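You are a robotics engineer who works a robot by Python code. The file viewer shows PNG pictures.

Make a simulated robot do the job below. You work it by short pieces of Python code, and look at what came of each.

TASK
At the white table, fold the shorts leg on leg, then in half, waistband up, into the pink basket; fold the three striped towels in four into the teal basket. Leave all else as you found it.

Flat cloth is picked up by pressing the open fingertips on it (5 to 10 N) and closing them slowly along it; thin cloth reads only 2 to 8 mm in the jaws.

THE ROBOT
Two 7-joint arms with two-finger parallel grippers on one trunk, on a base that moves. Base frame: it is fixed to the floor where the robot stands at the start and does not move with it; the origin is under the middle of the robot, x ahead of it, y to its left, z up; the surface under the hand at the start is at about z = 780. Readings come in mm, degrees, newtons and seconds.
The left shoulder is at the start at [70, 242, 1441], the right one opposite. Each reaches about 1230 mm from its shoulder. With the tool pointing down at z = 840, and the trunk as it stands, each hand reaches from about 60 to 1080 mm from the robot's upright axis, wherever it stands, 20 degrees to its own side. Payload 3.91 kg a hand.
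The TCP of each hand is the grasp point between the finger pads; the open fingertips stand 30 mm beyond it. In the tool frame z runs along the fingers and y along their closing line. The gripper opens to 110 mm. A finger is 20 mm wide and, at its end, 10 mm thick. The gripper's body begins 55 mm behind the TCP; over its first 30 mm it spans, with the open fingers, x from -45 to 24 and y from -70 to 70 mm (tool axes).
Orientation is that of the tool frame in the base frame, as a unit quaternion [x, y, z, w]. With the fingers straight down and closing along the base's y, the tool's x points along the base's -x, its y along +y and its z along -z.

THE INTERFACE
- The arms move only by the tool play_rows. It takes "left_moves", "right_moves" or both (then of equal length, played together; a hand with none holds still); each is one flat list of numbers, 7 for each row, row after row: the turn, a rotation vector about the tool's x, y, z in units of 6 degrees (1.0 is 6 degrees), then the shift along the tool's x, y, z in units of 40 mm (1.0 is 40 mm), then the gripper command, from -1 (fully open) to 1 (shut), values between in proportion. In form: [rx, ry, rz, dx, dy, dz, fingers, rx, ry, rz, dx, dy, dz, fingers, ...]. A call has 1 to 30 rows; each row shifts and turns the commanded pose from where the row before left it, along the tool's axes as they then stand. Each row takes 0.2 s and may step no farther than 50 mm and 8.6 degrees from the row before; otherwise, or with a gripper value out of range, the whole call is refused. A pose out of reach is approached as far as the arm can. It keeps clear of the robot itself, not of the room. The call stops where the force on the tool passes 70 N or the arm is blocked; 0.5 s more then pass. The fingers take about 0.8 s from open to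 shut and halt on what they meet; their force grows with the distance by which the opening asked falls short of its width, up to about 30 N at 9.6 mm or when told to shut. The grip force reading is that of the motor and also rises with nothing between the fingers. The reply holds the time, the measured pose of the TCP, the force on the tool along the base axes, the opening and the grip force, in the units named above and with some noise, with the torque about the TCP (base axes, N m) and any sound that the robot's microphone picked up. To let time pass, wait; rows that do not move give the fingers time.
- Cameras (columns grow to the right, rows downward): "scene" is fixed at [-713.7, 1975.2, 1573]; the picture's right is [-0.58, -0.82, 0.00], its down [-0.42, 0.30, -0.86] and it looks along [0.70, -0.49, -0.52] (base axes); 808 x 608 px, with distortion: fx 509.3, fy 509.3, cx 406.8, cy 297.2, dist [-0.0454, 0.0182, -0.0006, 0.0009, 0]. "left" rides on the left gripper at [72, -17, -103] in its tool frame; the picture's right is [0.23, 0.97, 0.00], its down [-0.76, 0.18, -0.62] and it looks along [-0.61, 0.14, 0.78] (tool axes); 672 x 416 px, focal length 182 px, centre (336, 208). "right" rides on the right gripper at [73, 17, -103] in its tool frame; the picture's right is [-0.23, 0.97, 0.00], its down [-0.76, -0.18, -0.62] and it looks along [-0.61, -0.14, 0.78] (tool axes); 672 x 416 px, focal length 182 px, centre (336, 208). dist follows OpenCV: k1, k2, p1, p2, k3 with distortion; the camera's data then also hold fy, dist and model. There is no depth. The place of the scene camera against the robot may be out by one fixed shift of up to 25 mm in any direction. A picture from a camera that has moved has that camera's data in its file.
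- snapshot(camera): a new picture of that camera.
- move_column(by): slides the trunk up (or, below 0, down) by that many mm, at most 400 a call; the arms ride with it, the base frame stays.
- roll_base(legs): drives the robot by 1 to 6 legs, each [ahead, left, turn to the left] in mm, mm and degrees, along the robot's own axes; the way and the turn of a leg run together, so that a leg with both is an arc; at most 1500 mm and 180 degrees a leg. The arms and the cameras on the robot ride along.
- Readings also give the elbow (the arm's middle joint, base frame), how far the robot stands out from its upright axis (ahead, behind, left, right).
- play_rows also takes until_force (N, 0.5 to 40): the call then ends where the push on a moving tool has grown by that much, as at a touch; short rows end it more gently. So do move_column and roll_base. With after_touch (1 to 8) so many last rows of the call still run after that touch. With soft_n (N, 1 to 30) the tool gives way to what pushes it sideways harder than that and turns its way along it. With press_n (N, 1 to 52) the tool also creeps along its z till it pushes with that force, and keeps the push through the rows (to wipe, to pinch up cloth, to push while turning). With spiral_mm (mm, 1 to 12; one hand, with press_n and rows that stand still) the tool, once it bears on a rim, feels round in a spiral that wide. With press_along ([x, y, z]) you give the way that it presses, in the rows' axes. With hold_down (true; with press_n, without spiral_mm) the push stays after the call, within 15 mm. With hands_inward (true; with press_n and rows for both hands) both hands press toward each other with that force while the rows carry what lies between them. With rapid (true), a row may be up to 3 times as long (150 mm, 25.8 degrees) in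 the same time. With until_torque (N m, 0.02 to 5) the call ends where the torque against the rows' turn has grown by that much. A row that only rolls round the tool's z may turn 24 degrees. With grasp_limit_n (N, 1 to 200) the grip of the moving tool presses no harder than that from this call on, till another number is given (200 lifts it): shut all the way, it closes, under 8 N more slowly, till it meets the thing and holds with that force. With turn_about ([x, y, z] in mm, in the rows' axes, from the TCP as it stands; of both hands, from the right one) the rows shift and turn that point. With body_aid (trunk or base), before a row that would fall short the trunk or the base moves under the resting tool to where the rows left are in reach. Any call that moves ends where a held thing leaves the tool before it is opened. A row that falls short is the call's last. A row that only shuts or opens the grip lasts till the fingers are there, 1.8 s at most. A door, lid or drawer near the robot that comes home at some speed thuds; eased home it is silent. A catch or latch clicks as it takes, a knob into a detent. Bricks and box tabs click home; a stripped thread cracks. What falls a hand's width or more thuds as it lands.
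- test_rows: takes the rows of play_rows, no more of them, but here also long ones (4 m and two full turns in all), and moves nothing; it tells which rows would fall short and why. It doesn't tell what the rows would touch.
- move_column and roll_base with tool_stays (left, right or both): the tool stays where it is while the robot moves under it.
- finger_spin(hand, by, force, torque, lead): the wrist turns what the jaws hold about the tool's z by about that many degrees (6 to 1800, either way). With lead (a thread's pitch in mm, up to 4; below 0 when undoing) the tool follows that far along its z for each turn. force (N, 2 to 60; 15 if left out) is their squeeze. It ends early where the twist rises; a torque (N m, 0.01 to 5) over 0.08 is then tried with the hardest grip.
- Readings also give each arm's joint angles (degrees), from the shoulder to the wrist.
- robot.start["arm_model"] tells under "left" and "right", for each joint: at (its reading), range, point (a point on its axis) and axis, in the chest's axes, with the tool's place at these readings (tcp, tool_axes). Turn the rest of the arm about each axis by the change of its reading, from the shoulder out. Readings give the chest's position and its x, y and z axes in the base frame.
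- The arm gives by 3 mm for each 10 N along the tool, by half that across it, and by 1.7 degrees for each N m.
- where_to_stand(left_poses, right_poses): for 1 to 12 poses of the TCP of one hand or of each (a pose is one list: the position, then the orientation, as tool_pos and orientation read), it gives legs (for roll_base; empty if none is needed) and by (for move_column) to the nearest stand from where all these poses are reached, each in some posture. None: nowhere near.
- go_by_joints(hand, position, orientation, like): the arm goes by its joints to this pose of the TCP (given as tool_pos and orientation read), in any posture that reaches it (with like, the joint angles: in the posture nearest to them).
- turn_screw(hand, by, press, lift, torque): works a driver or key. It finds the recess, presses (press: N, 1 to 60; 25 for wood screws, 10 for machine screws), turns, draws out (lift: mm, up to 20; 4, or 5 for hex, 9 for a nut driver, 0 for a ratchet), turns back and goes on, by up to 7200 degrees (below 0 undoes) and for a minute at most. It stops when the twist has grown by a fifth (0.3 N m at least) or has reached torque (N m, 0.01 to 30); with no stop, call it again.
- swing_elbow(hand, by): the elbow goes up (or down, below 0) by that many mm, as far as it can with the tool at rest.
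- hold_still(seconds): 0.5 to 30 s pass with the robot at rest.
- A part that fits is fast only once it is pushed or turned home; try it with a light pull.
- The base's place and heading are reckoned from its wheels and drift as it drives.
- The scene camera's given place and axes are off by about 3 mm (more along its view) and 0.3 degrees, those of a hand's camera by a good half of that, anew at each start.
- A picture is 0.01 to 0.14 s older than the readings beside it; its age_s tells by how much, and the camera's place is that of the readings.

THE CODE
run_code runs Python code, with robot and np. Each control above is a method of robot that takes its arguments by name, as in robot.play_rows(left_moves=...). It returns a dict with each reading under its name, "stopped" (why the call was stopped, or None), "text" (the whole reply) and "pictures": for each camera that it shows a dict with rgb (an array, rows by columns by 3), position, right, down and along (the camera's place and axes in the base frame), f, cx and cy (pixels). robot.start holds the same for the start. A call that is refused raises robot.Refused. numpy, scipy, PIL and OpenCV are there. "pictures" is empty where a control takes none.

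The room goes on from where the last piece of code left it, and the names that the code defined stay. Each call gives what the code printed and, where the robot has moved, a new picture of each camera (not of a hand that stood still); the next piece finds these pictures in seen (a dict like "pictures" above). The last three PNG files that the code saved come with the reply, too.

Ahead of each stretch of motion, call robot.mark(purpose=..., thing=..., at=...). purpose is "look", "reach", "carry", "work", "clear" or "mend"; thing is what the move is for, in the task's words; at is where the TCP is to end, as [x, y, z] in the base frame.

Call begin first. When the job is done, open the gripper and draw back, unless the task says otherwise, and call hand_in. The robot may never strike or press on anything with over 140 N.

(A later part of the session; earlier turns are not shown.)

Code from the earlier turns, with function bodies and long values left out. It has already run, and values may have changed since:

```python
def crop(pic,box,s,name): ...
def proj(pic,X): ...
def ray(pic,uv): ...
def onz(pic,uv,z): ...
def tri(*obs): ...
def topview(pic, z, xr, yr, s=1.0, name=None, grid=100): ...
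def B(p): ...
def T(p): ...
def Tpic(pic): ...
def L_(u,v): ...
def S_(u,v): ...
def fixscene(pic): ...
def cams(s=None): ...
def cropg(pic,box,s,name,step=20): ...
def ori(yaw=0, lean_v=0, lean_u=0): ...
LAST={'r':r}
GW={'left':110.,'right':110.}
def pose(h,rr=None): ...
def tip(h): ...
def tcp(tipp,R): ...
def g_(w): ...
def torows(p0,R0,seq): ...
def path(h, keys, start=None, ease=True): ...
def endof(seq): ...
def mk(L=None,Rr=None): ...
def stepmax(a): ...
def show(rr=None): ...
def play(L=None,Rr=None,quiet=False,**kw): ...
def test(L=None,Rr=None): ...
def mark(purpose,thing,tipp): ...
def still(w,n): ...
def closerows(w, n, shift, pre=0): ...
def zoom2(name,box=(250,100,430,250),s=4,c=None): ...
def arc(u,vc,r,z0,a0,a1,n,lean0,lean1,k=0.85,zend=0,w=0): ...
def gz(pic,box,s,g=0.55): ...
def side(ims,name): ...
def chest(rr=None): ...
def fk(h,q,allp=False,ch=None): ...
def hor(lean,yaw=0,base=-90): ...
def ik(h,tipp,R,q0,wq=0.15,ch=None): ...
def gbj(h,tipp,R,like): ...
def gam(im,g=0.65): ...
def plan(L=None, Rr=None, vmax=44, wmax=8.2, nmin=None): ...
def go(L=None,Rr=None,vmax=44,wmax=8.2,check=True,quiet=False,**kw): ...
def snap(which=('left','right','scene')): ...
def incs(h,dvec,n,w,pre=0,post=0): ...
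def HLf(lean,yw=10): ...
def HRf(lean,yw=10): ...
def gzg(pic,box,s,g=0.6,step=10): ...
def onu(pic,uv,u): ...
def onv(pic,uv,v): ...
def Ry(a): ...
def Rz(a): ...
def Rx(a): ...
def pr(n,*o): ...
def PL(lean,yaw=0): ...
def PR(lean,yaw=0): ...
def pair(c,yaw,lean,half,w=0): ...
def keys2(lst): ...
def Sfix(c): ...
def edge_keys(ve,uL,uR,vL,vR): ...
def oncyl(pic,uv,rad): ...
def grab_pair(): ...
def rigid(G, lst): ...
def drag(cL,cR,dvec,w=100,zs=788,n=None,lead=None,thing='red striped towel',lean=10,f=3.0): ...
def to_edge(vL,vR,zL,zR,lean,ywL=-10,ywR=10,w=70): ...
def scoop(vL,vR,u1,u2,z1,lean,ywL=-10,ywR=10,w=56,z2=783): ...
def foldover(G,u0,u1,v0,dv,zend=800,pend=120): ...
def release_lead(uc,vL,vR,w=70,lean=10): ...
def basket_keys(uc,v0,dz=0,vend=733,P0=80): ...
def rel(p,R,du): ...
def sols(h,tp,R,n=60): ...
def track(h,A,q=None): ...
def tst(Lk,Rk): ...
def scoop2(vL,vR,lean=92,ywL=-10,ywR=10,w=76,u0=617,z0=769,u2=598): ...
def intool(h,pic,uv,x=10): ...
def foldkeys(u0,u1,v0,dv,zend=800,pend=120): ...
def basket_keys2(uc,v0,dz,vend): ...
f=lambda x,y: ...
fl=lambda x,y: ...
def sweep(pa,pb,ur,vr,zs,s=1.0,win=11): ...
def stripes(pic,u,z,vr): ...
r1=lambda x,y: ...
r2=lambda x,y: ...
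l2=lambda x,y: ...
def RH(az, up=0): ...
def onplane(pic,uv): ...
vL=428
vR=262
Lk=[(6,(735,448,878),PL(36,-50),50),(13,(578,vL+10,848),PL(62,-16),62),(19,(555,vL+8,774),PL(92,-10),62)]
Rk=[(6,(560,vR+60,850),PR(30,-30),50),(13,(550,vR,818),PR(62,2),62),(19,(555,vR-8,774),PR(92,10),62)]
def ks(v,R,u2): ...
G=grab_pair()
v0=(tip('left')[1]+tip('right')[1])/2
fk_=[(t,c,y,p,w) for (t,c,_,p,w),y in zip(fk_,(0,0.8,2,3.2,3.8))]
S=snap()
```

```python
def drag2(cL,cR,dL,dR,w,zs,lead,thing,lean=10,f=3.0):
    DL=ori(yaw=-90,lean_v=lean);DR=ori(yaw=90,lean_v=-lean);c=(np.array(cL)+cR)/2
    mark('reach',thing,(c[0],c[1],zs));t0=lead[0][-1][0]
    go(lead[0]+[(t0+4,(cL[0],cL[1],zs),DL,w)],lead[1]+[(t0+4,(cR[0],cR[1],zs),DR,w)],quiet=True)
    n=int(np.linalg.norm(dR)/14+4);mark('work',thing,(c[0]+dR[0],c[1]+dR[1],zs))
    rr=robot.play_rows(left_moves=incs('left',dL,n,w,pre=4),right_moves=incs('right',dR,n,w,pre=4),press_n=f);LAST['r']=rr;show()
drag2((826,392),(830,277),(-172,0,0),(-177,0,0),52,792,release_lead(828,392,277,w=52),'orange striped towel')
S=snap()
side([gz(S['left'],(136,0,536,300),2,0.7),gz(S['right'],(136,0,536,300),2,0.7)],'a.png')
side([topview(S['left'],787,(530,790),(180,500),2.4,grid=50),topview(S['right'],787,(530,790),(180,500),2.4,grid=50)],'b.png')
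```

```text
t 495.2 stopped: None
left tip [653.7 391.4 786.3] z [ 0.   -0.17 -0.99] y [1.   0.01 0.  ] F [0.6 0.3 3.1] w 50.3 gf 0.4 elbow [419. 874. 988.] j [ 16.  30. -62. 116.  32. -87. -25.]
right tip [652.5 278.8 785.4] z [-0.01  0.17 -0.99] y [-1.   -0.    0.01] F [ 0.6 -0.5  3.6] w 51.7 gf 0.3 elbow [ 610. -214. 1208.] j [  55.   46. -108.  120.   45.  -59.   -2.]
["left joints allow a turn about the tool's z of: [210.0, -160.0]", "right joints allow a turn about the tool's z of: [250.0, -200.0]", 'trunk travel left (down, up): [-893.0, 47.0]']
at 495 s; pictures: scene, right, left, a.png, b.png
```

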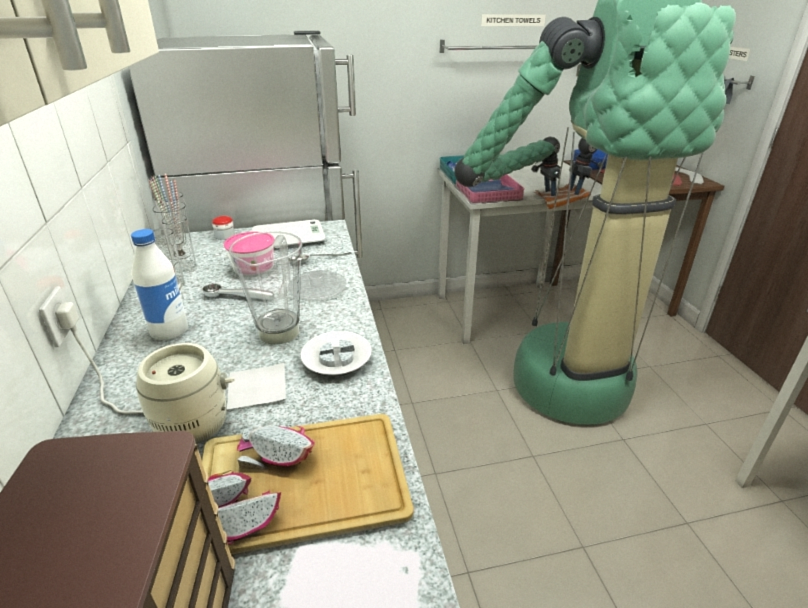

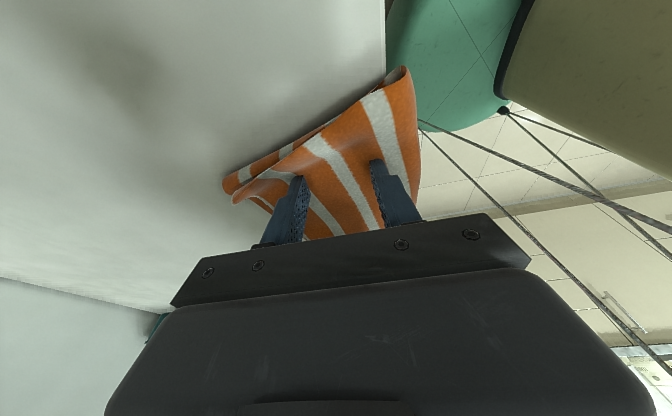

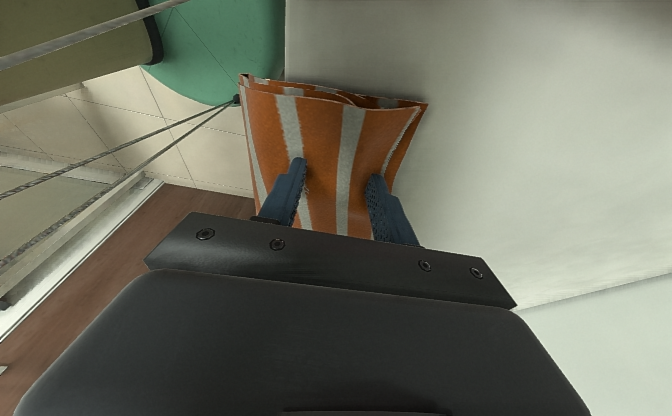

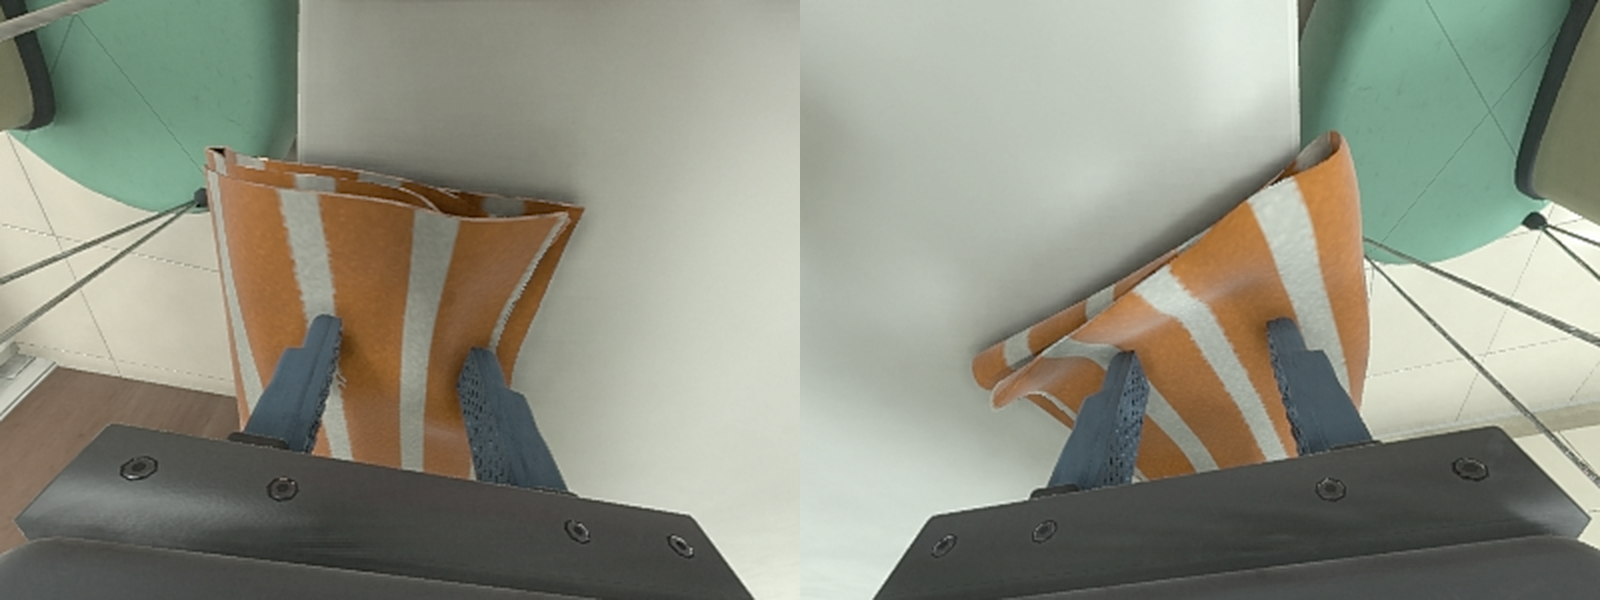

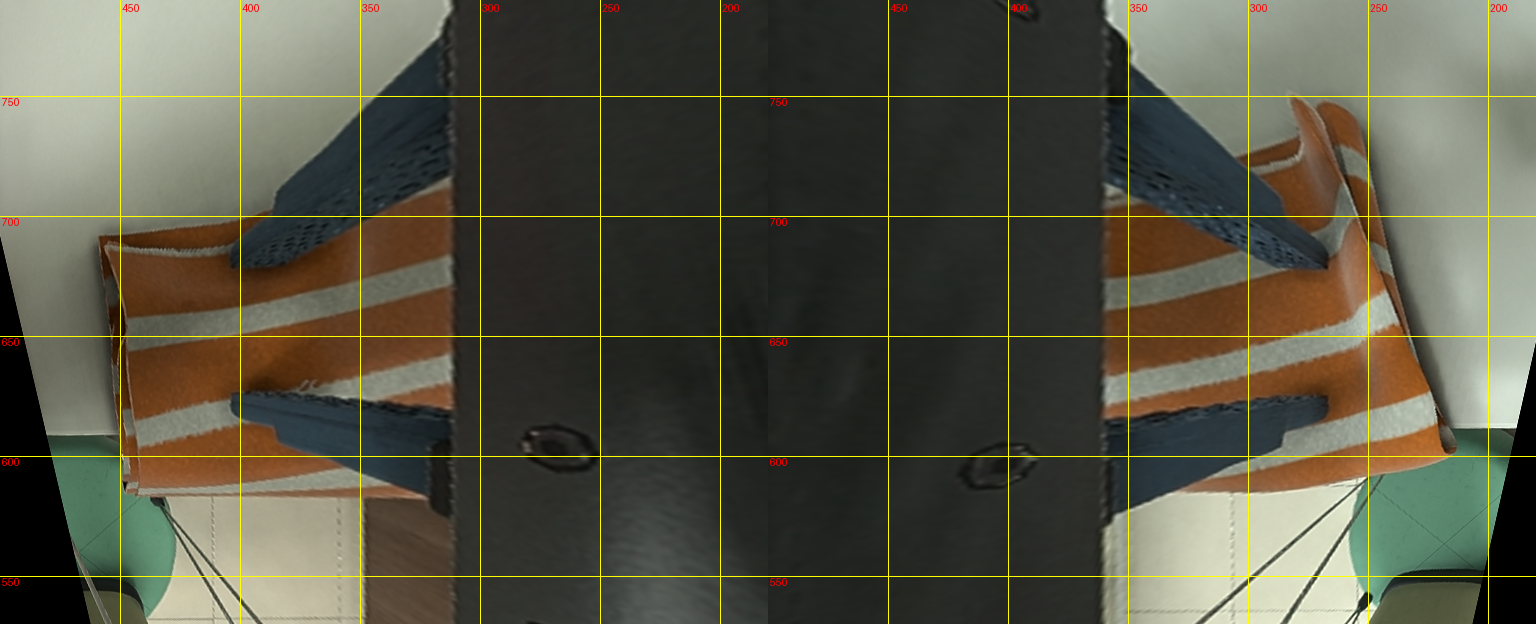

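```python
G=grab_pair();c0=(tip('left')+tip('right'))/2
mark('work','orange striped towel',c0)
La,Ra=plan(*rigid(G,[(1,c0,0,0,52),(7,c0+[0,0,0],-13.5,0,52)]))
play(La,Ra,press_n=3.5)
S=snap()
side([gz(S['left'],(136,0,536,300),2,0.7),gz(S['right'],(136,0,536,300),2,0.7)],'a.png')
side([topview(S['left'],787,(530,790),(180,500),2.4,grid=50),topview(S['right'],787,(530,790),(180,500),2.4,grid=50)],'b.png')
```

```text
t 497.5 stopped: None
left tip [666.8 389.8 786.1] z [-0.04 -0.17 -0.99] y [ 0.97 -0.23  0.  ] F [0.3 0.4 3.5] w 49.6 gf 0.5 elbow [ 449.  878. 1001.] j [ 21.  31. -65. 114.  37. -86. -37.]
right tip [640.4 280.2 785.3] z [ 0.03  0.17 -0.98] y [-0.97  0.23  0.01] F [ 0.8 -0.4  4.2] w 52.0 gf 0.4 elbow [ 588. -221. 1189.] j [  51.   47. -105.  122.   39.  -62.   13.]
["left joints allow a turn about the tool's z of: [190.0, -180.0]", "right joints allow a turn about the tool's z of: [230.0, -220.0]", 'trunk travel left (down, up): [-893.0, 47.0]']
at 498 s; pictures: scene, right, left, a.png, b.png
```

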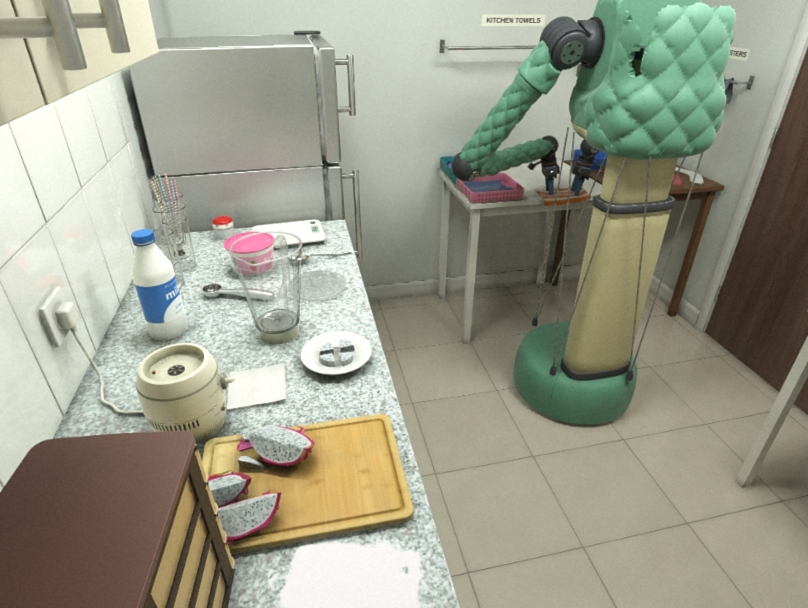

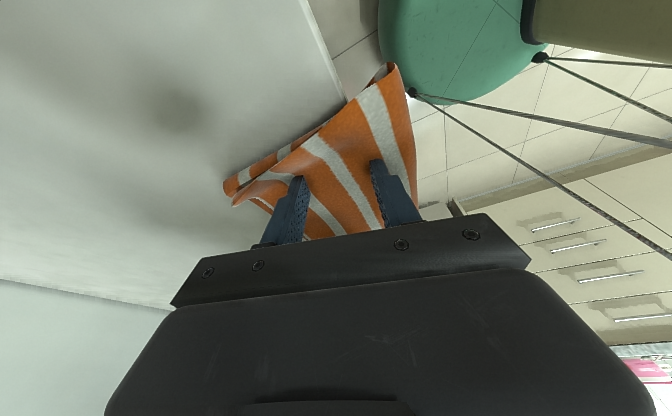

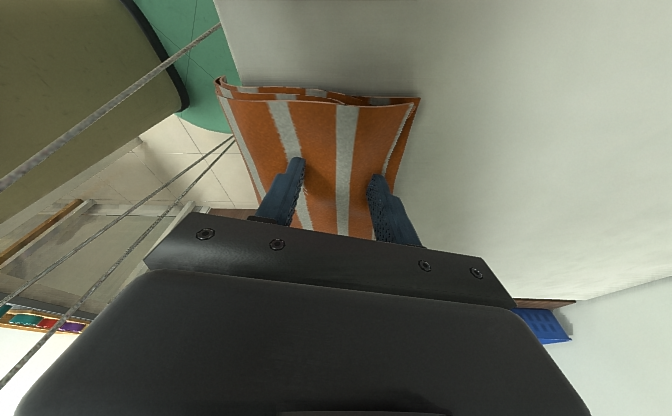

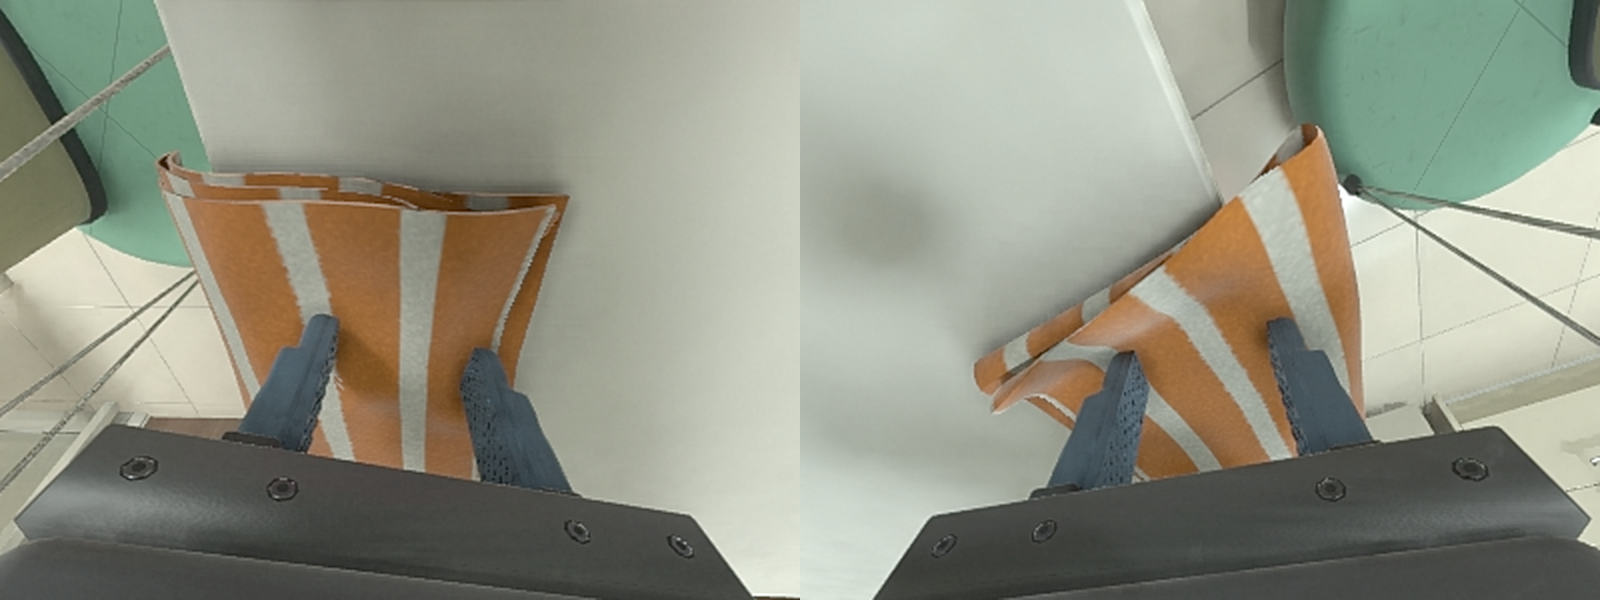

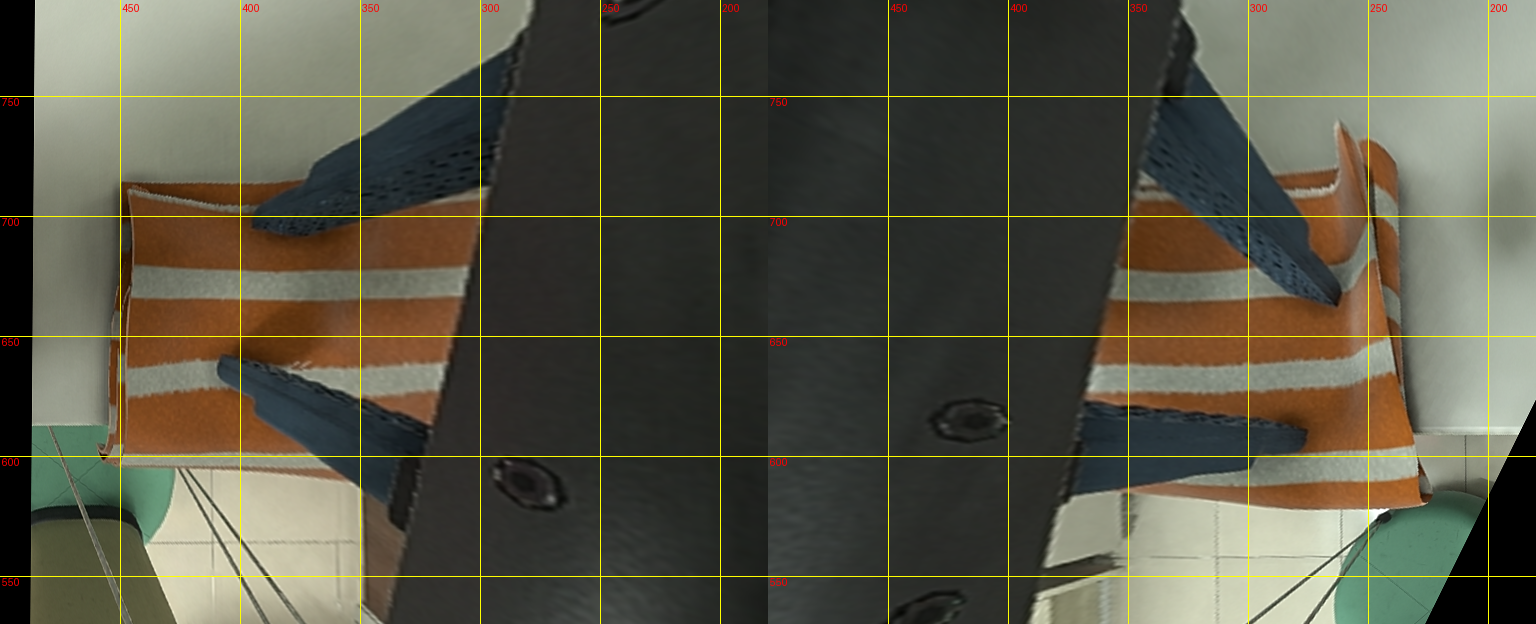

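```python
mark('reach','orange striped towel',(552,335,772))
def to_edge2(vL,vR,z,lean,ywL,ywR,w,u=552):
    pl,prr=tip('left'),tip('right')
    Lk=[(3,pl+[-6,0,32],Ry(-8)*pose('left')[1],GW['left']),(10,(566,vL-ywL*0.7,832),PL(52,ywL),w),(16,(u,vL-ywL*0.9,z),PL(lean,ywL),w)]
    Rk=[(3,prr+[-6,0,32],Ry(-8)*pose('right')[1],GW['right']),(10,(562,vR-ywR*0.7,832),PR(52,ywR),w),(16,(u,vR-ywR*0.9,z),PR(lean,ywR),w)]
    return go(Lk,Rk)
to_edge2(408,268,772,83,5,14,80)
S=snap()
side([gzg(S['left'],(286,70,396,240),7,0.7),gzg(S['right'],(286,70,396,240),7,0.7)],'a.png')
side([gz(S['scene'],(500,150,620,230),9,0.8)],'c.png')
```

```text
t 501.5 stopped: None
left tip [551.9 403.2 771.3] z [ 0.99  0.08 -0.12] y [0.12 0.01 0.99] F [-1.4  0.3  0.2] w 80.6 gf 0.2 elbow [291. 859. 958.] j [  3.  29. -87. 105. -79. -88.  14.]
right tip [550.6 255.9 771. ] z [ 0.96  0.24 -0.12] y [-0.12 -0.03 -0.99] F [ 0.4 -0.8  1.3] w 80.9 gf 0.1 elbow [ 481. -191. 1071.] j [  30.   42. -122.  111.  -73.  -93.   29.]
["left joints allow a turn about the tool's z of: [190.0, -160.0]", "right joints allow a turn about the tool's z of: [140.0, -210.0]", 'trunk travel left (down, up): [-893.0, 47.0]']
at 501 s; pictures: scene, right, left, a.png, c.png
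```

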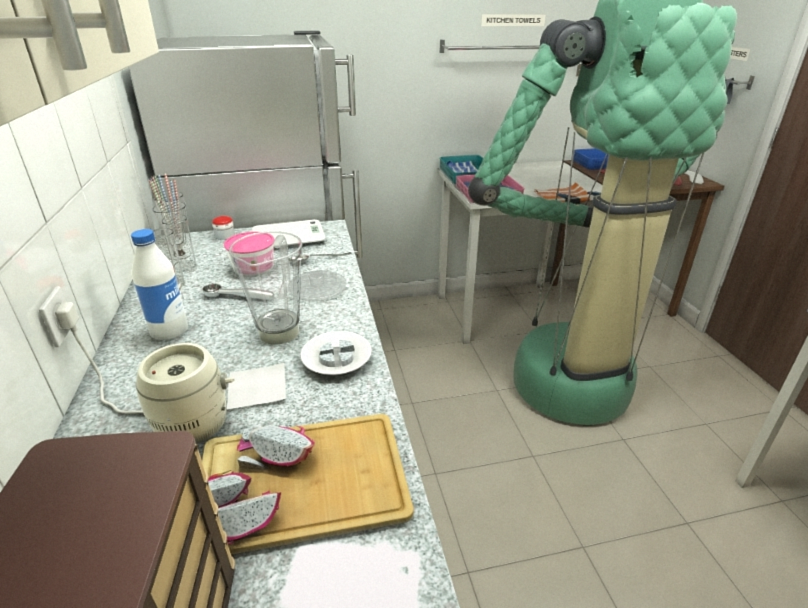

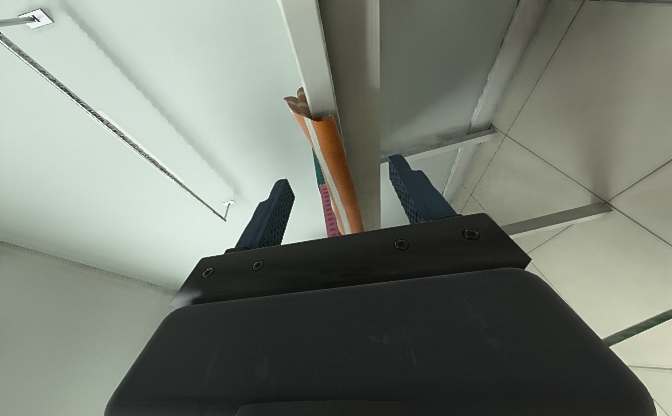

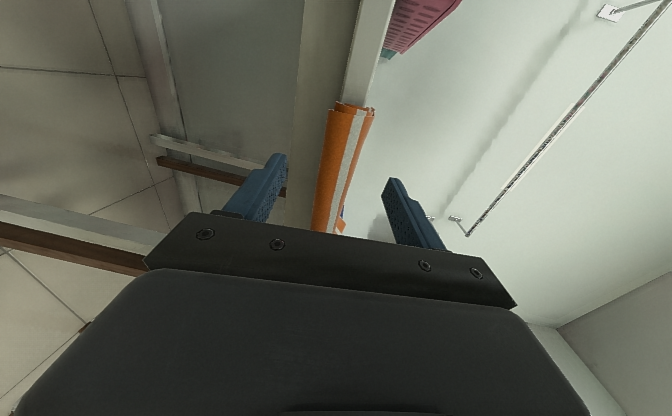

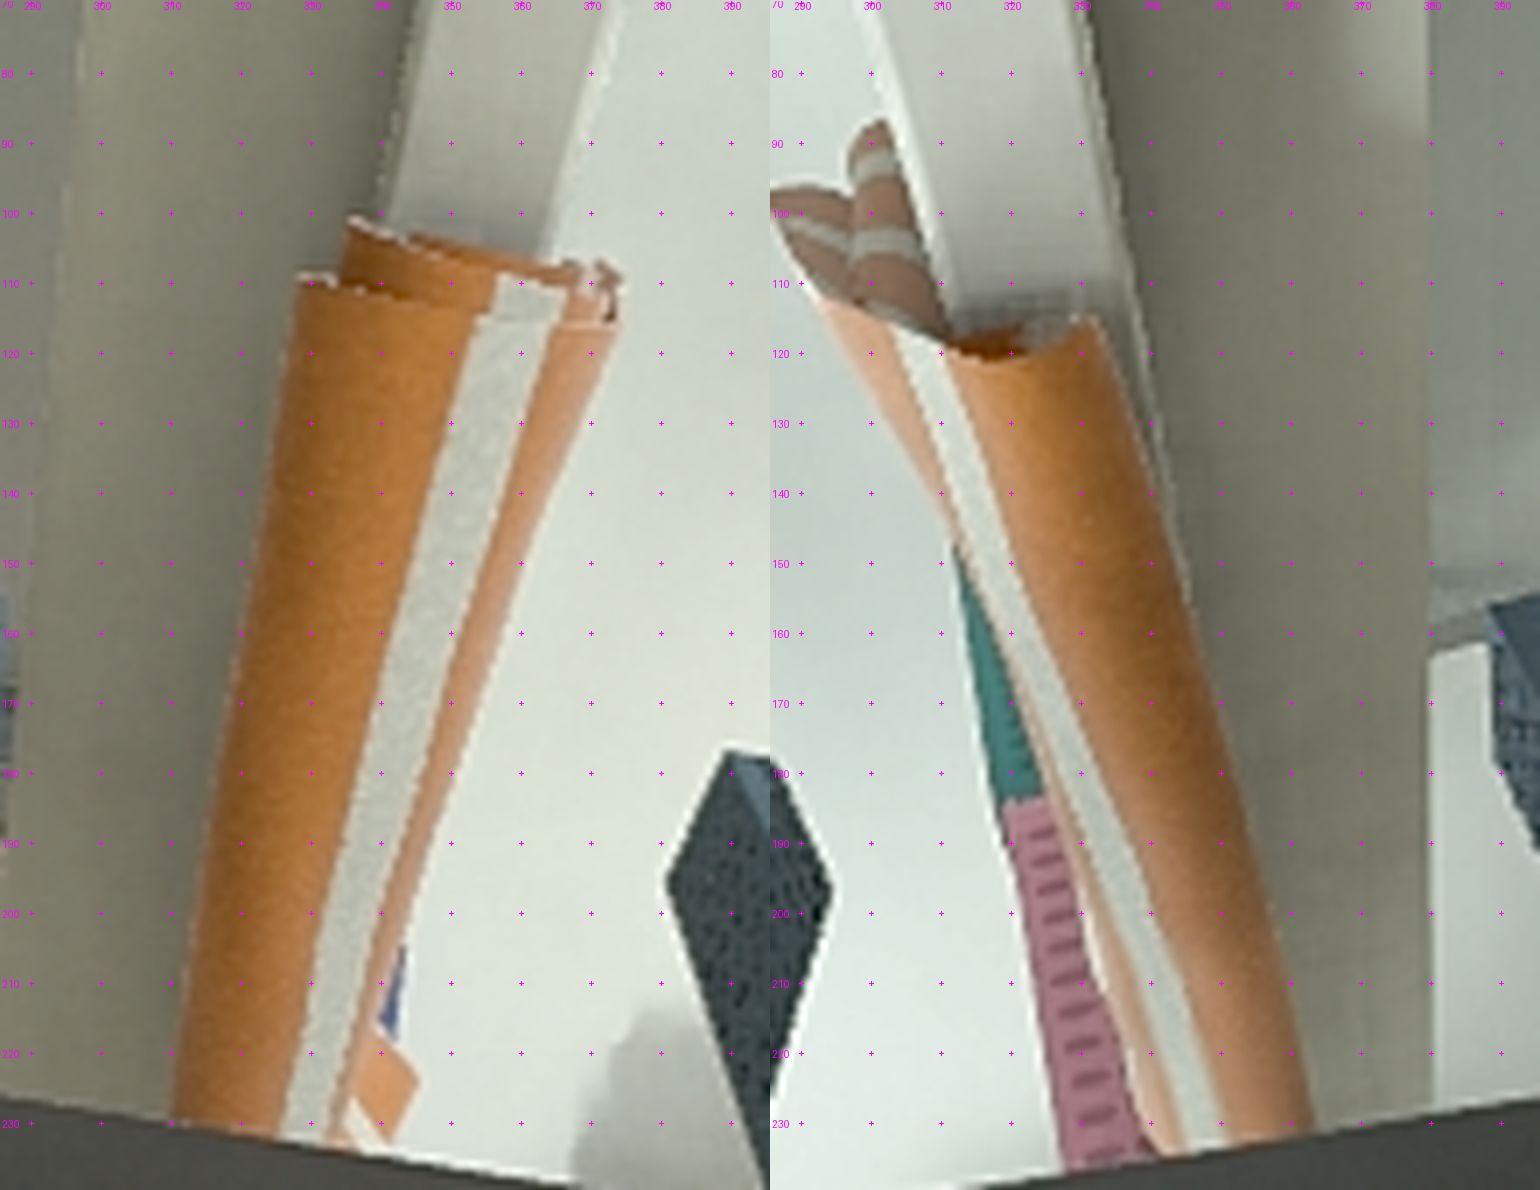

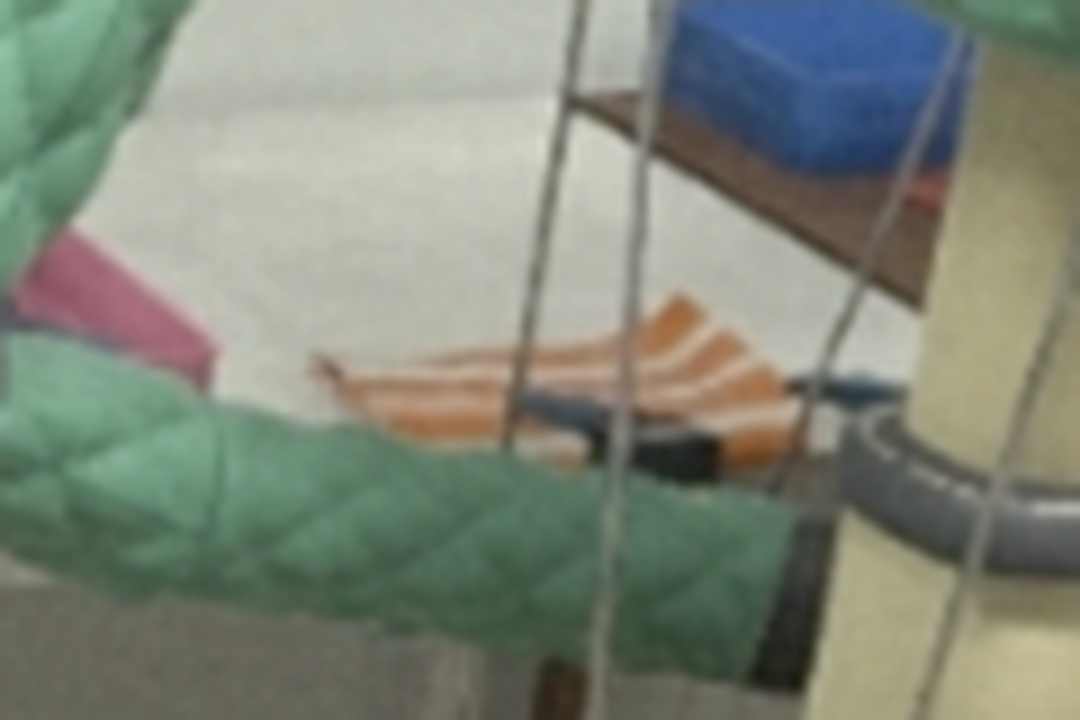

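```python
mark('reach','orange striped towel',(605,338,785))
def ks(v,R): return [(4,(622,v,771),R,80),(7,(611,v,776),R,64),(9,(606,v,781),R,38),(11,(604,v,785),R,12),(12,(604,v,785),R,0),(15,(604,v,785),R,0)]
go(ks(409,PL(83,5)),ks(268,PR(83,14)))
S=snap()
side([gzg(S['left'],(300,80,400,230),7,0.6),gzg(S['right'],(280,80,380,230),7,0.6)],'a.png')
```

```text
t 505.3 stopped: None
left tip [603.9 409.4 785.4] z [ 0.99  0.09 -0.13] y [0.13 0.01 0.99] F [-1.4 -0.  -0.2] w 8.8 gf 30.0 elbow [314. 866. 956.] j [  5.  30. -84. 107. -76. -86.  12.]
right tip [604.1 267.7 785.3] z [ 0.96  0.24 -0.12] y [-0.12 -0.03 -0.99] F [ 0.5 -0.5  1.3] w 4.4 gf 29.9 elbow [ 503. -194. 1079.] j [  34.   42. -120.  112.  -69.  -89.   28.]
["left joints allow a turn about the tool's z of: [200.0, -160.0]", "right joints allow a turn about the tool's z of: [150.0, -210.0]", 'trunk travel left (down, up): [-886.0, 54.0]']
at 506 s; pictures: scene, right, left, a.png
```

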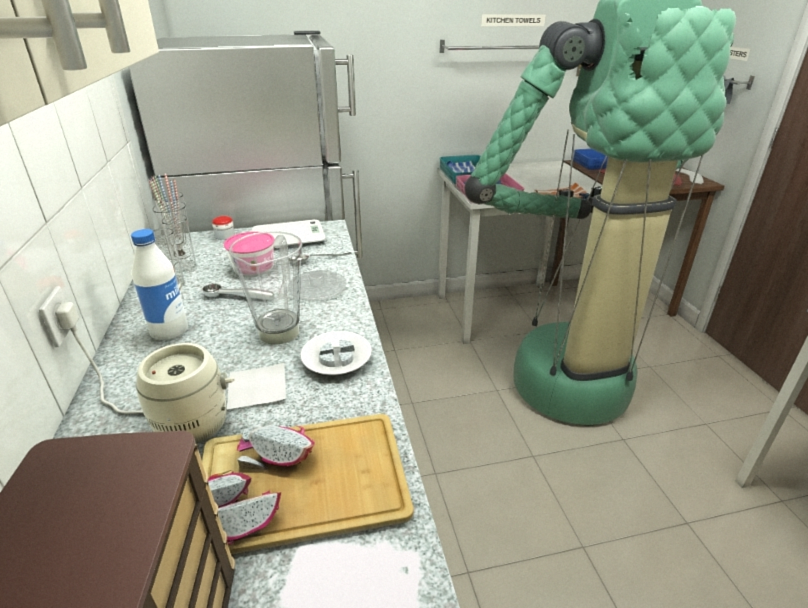

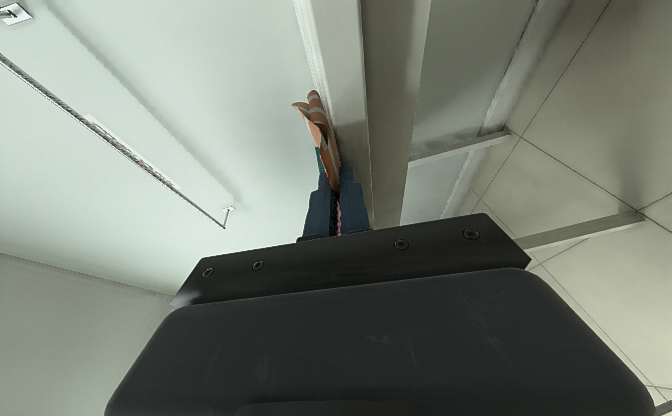

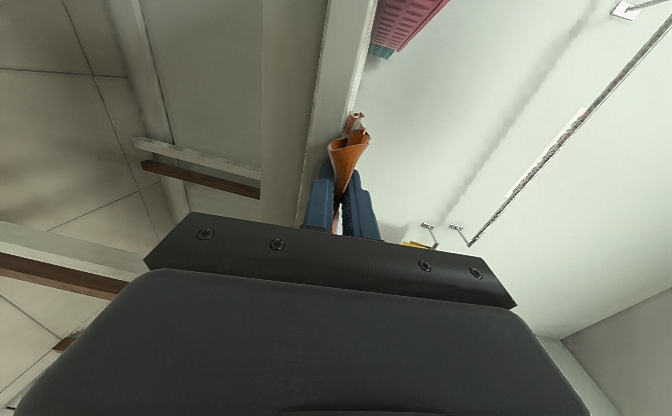

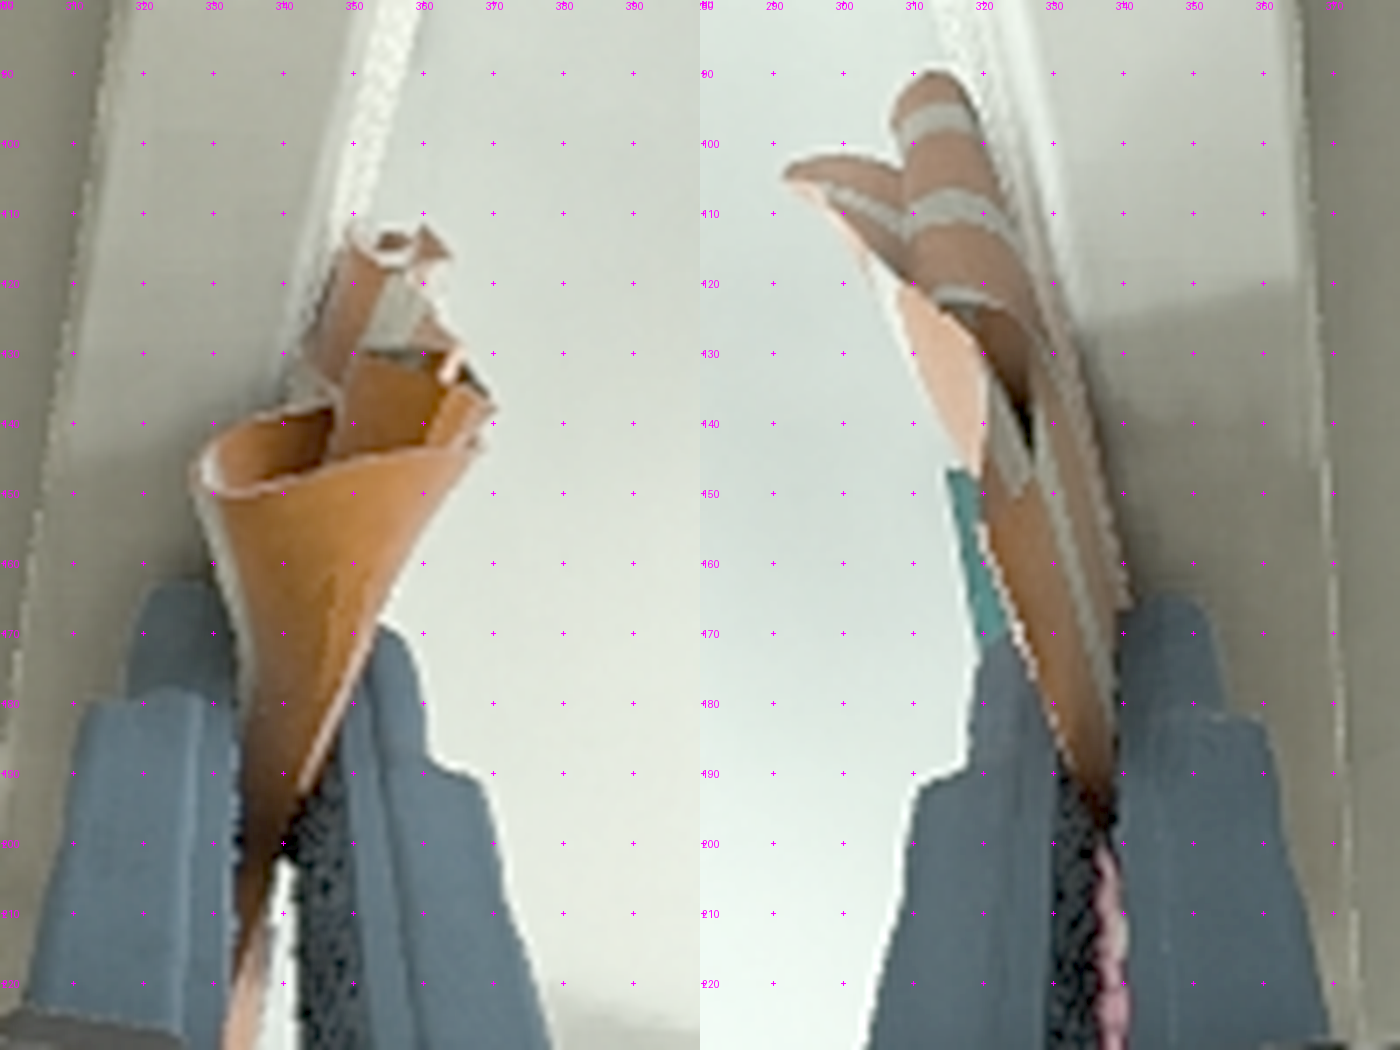

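```python
G=grab_pair();c0=(tip('left')+tip('right'))/2
mark('carry','orange striped towel',(612,340,822))
go(*rigid(G,[(5,(612,340,822),0,18,0)]))
S=snap()
side([gzg(S['left'],(290,70,400,230),7,0.6),gzg(S['right'],(280,70,390,230),7,0.6)],'a.png')
```

```text
t 507.2 stopped: None
left tip [612.2 410.8 822.3] z [ 0.9   0.09 -0.42] y [0.42 0.01 0.91] F [-1.2  0.1  0. ] w 8.5 gf 29.3 elbow [317. 882. 965.] j [  5.  32. -80. 119. -55. -85.  -2.]
right tip [612.5 269.7 822. ] z [ 0.88  0.24 -0.42] y [-0.42 -0.03 -0.91] F [ 0.7 -0.4  1.3] w 4.4 gf 30.2 elbow [ 519. -225. 1124.] j [  39.   47. -118.  125.  -50.  -81.   23.]
["left joints allow a turn about the tool's z of: [200.0, -190.0]", "right joints allow a turn about the tool's z of: [160.0, -210.0]", 'trunk travel left (down, up): [-886.0, 54.0]']
at 507 s; pictures: scene, right, left, a.png
```

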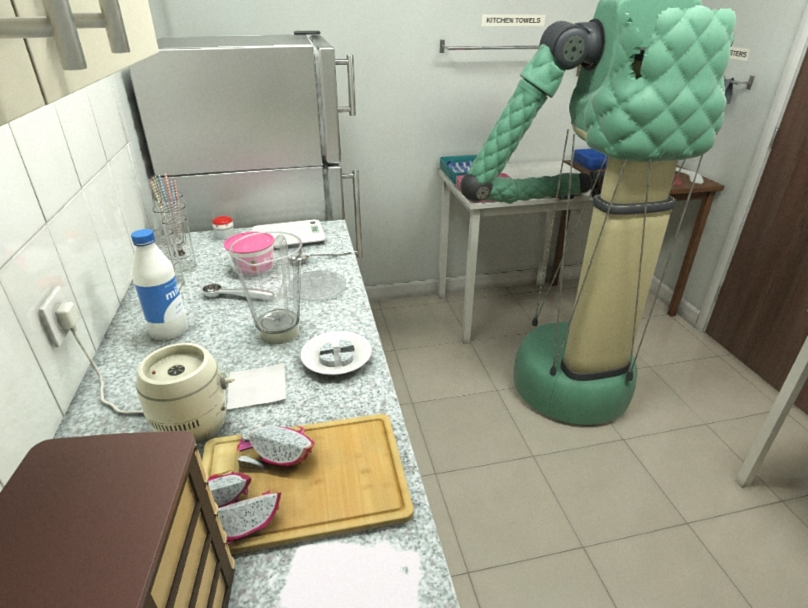

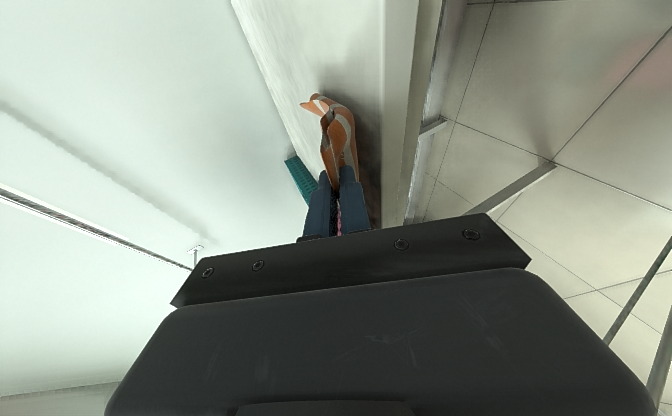

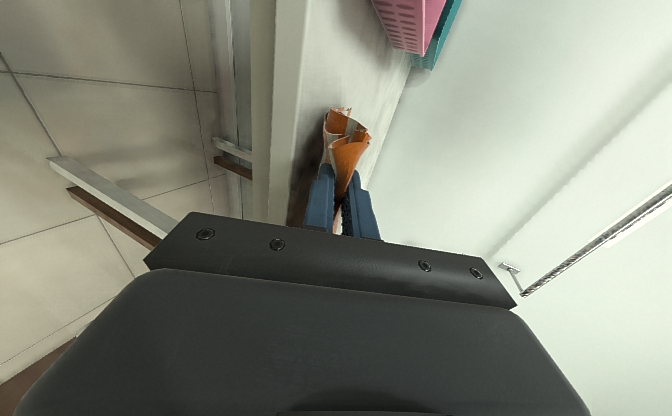

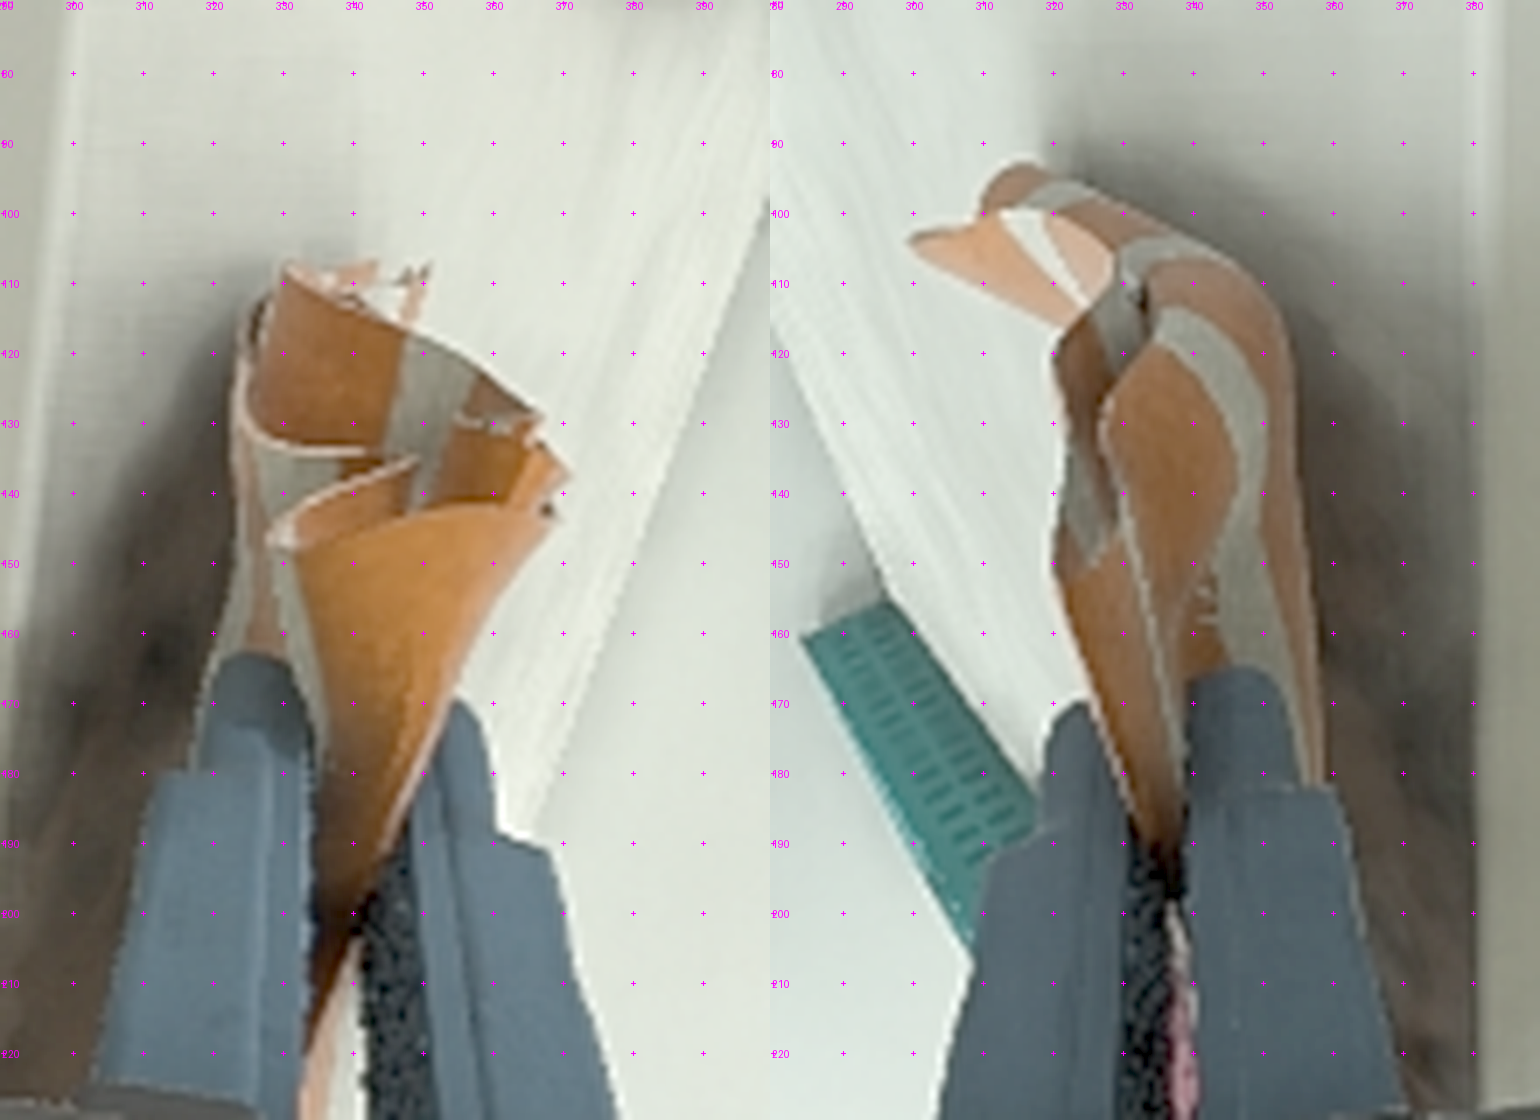

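```python
P=snap()
show(robot.hold_still(seconds=0.5)) if False else show()
gz(P['left'],(120,60,560,416),3,0.7).save('a.png')
gz(P['right'],(120,60,560,416),3,0.7).save('b.png')
c=proj(P['scene'],np.array([[680,340,800]]))[0];print(c)
gz(P['scene'],(int(c[0])-110,int(c[1])-80,int(c[0])+110,int(c[1])+80),5,0.8).save('c.png')
```

```text
t 507.2 stopped: None
left tip [612.2 410.8 822.3] z [ 0.9   0.09 -0.42] y [0.42 0.01 0.91] F [-1.2  0.1  0. ] w 8.5 gf 29.3 elbow [317. 882. 965.] j [  5.  32. -80. 119. -55. -85.  -2.]
right tip [612.5 269.7 822. ] z [ 0.88  0.24 -0.42] y [-0.42 -0.03 -0.91] F [ 0.7 -0.4  1.3] w 4.4 gf 30.2 elbow [ 519. -225. 1124.] j [  39.   47. -118.  125.  -50.  -81.   23.]
["left joints allow a turn about the tool's z of: [200.0, -190.0]", "right joints allow a turn about the tool's z of: [160.0, -210.0]", 'trunk travel left (down, up): [-886.0, 54.0]']
[561.13325525 187.9702648 ]
at 507 s; pictures: a.png, b.png, c.png
```

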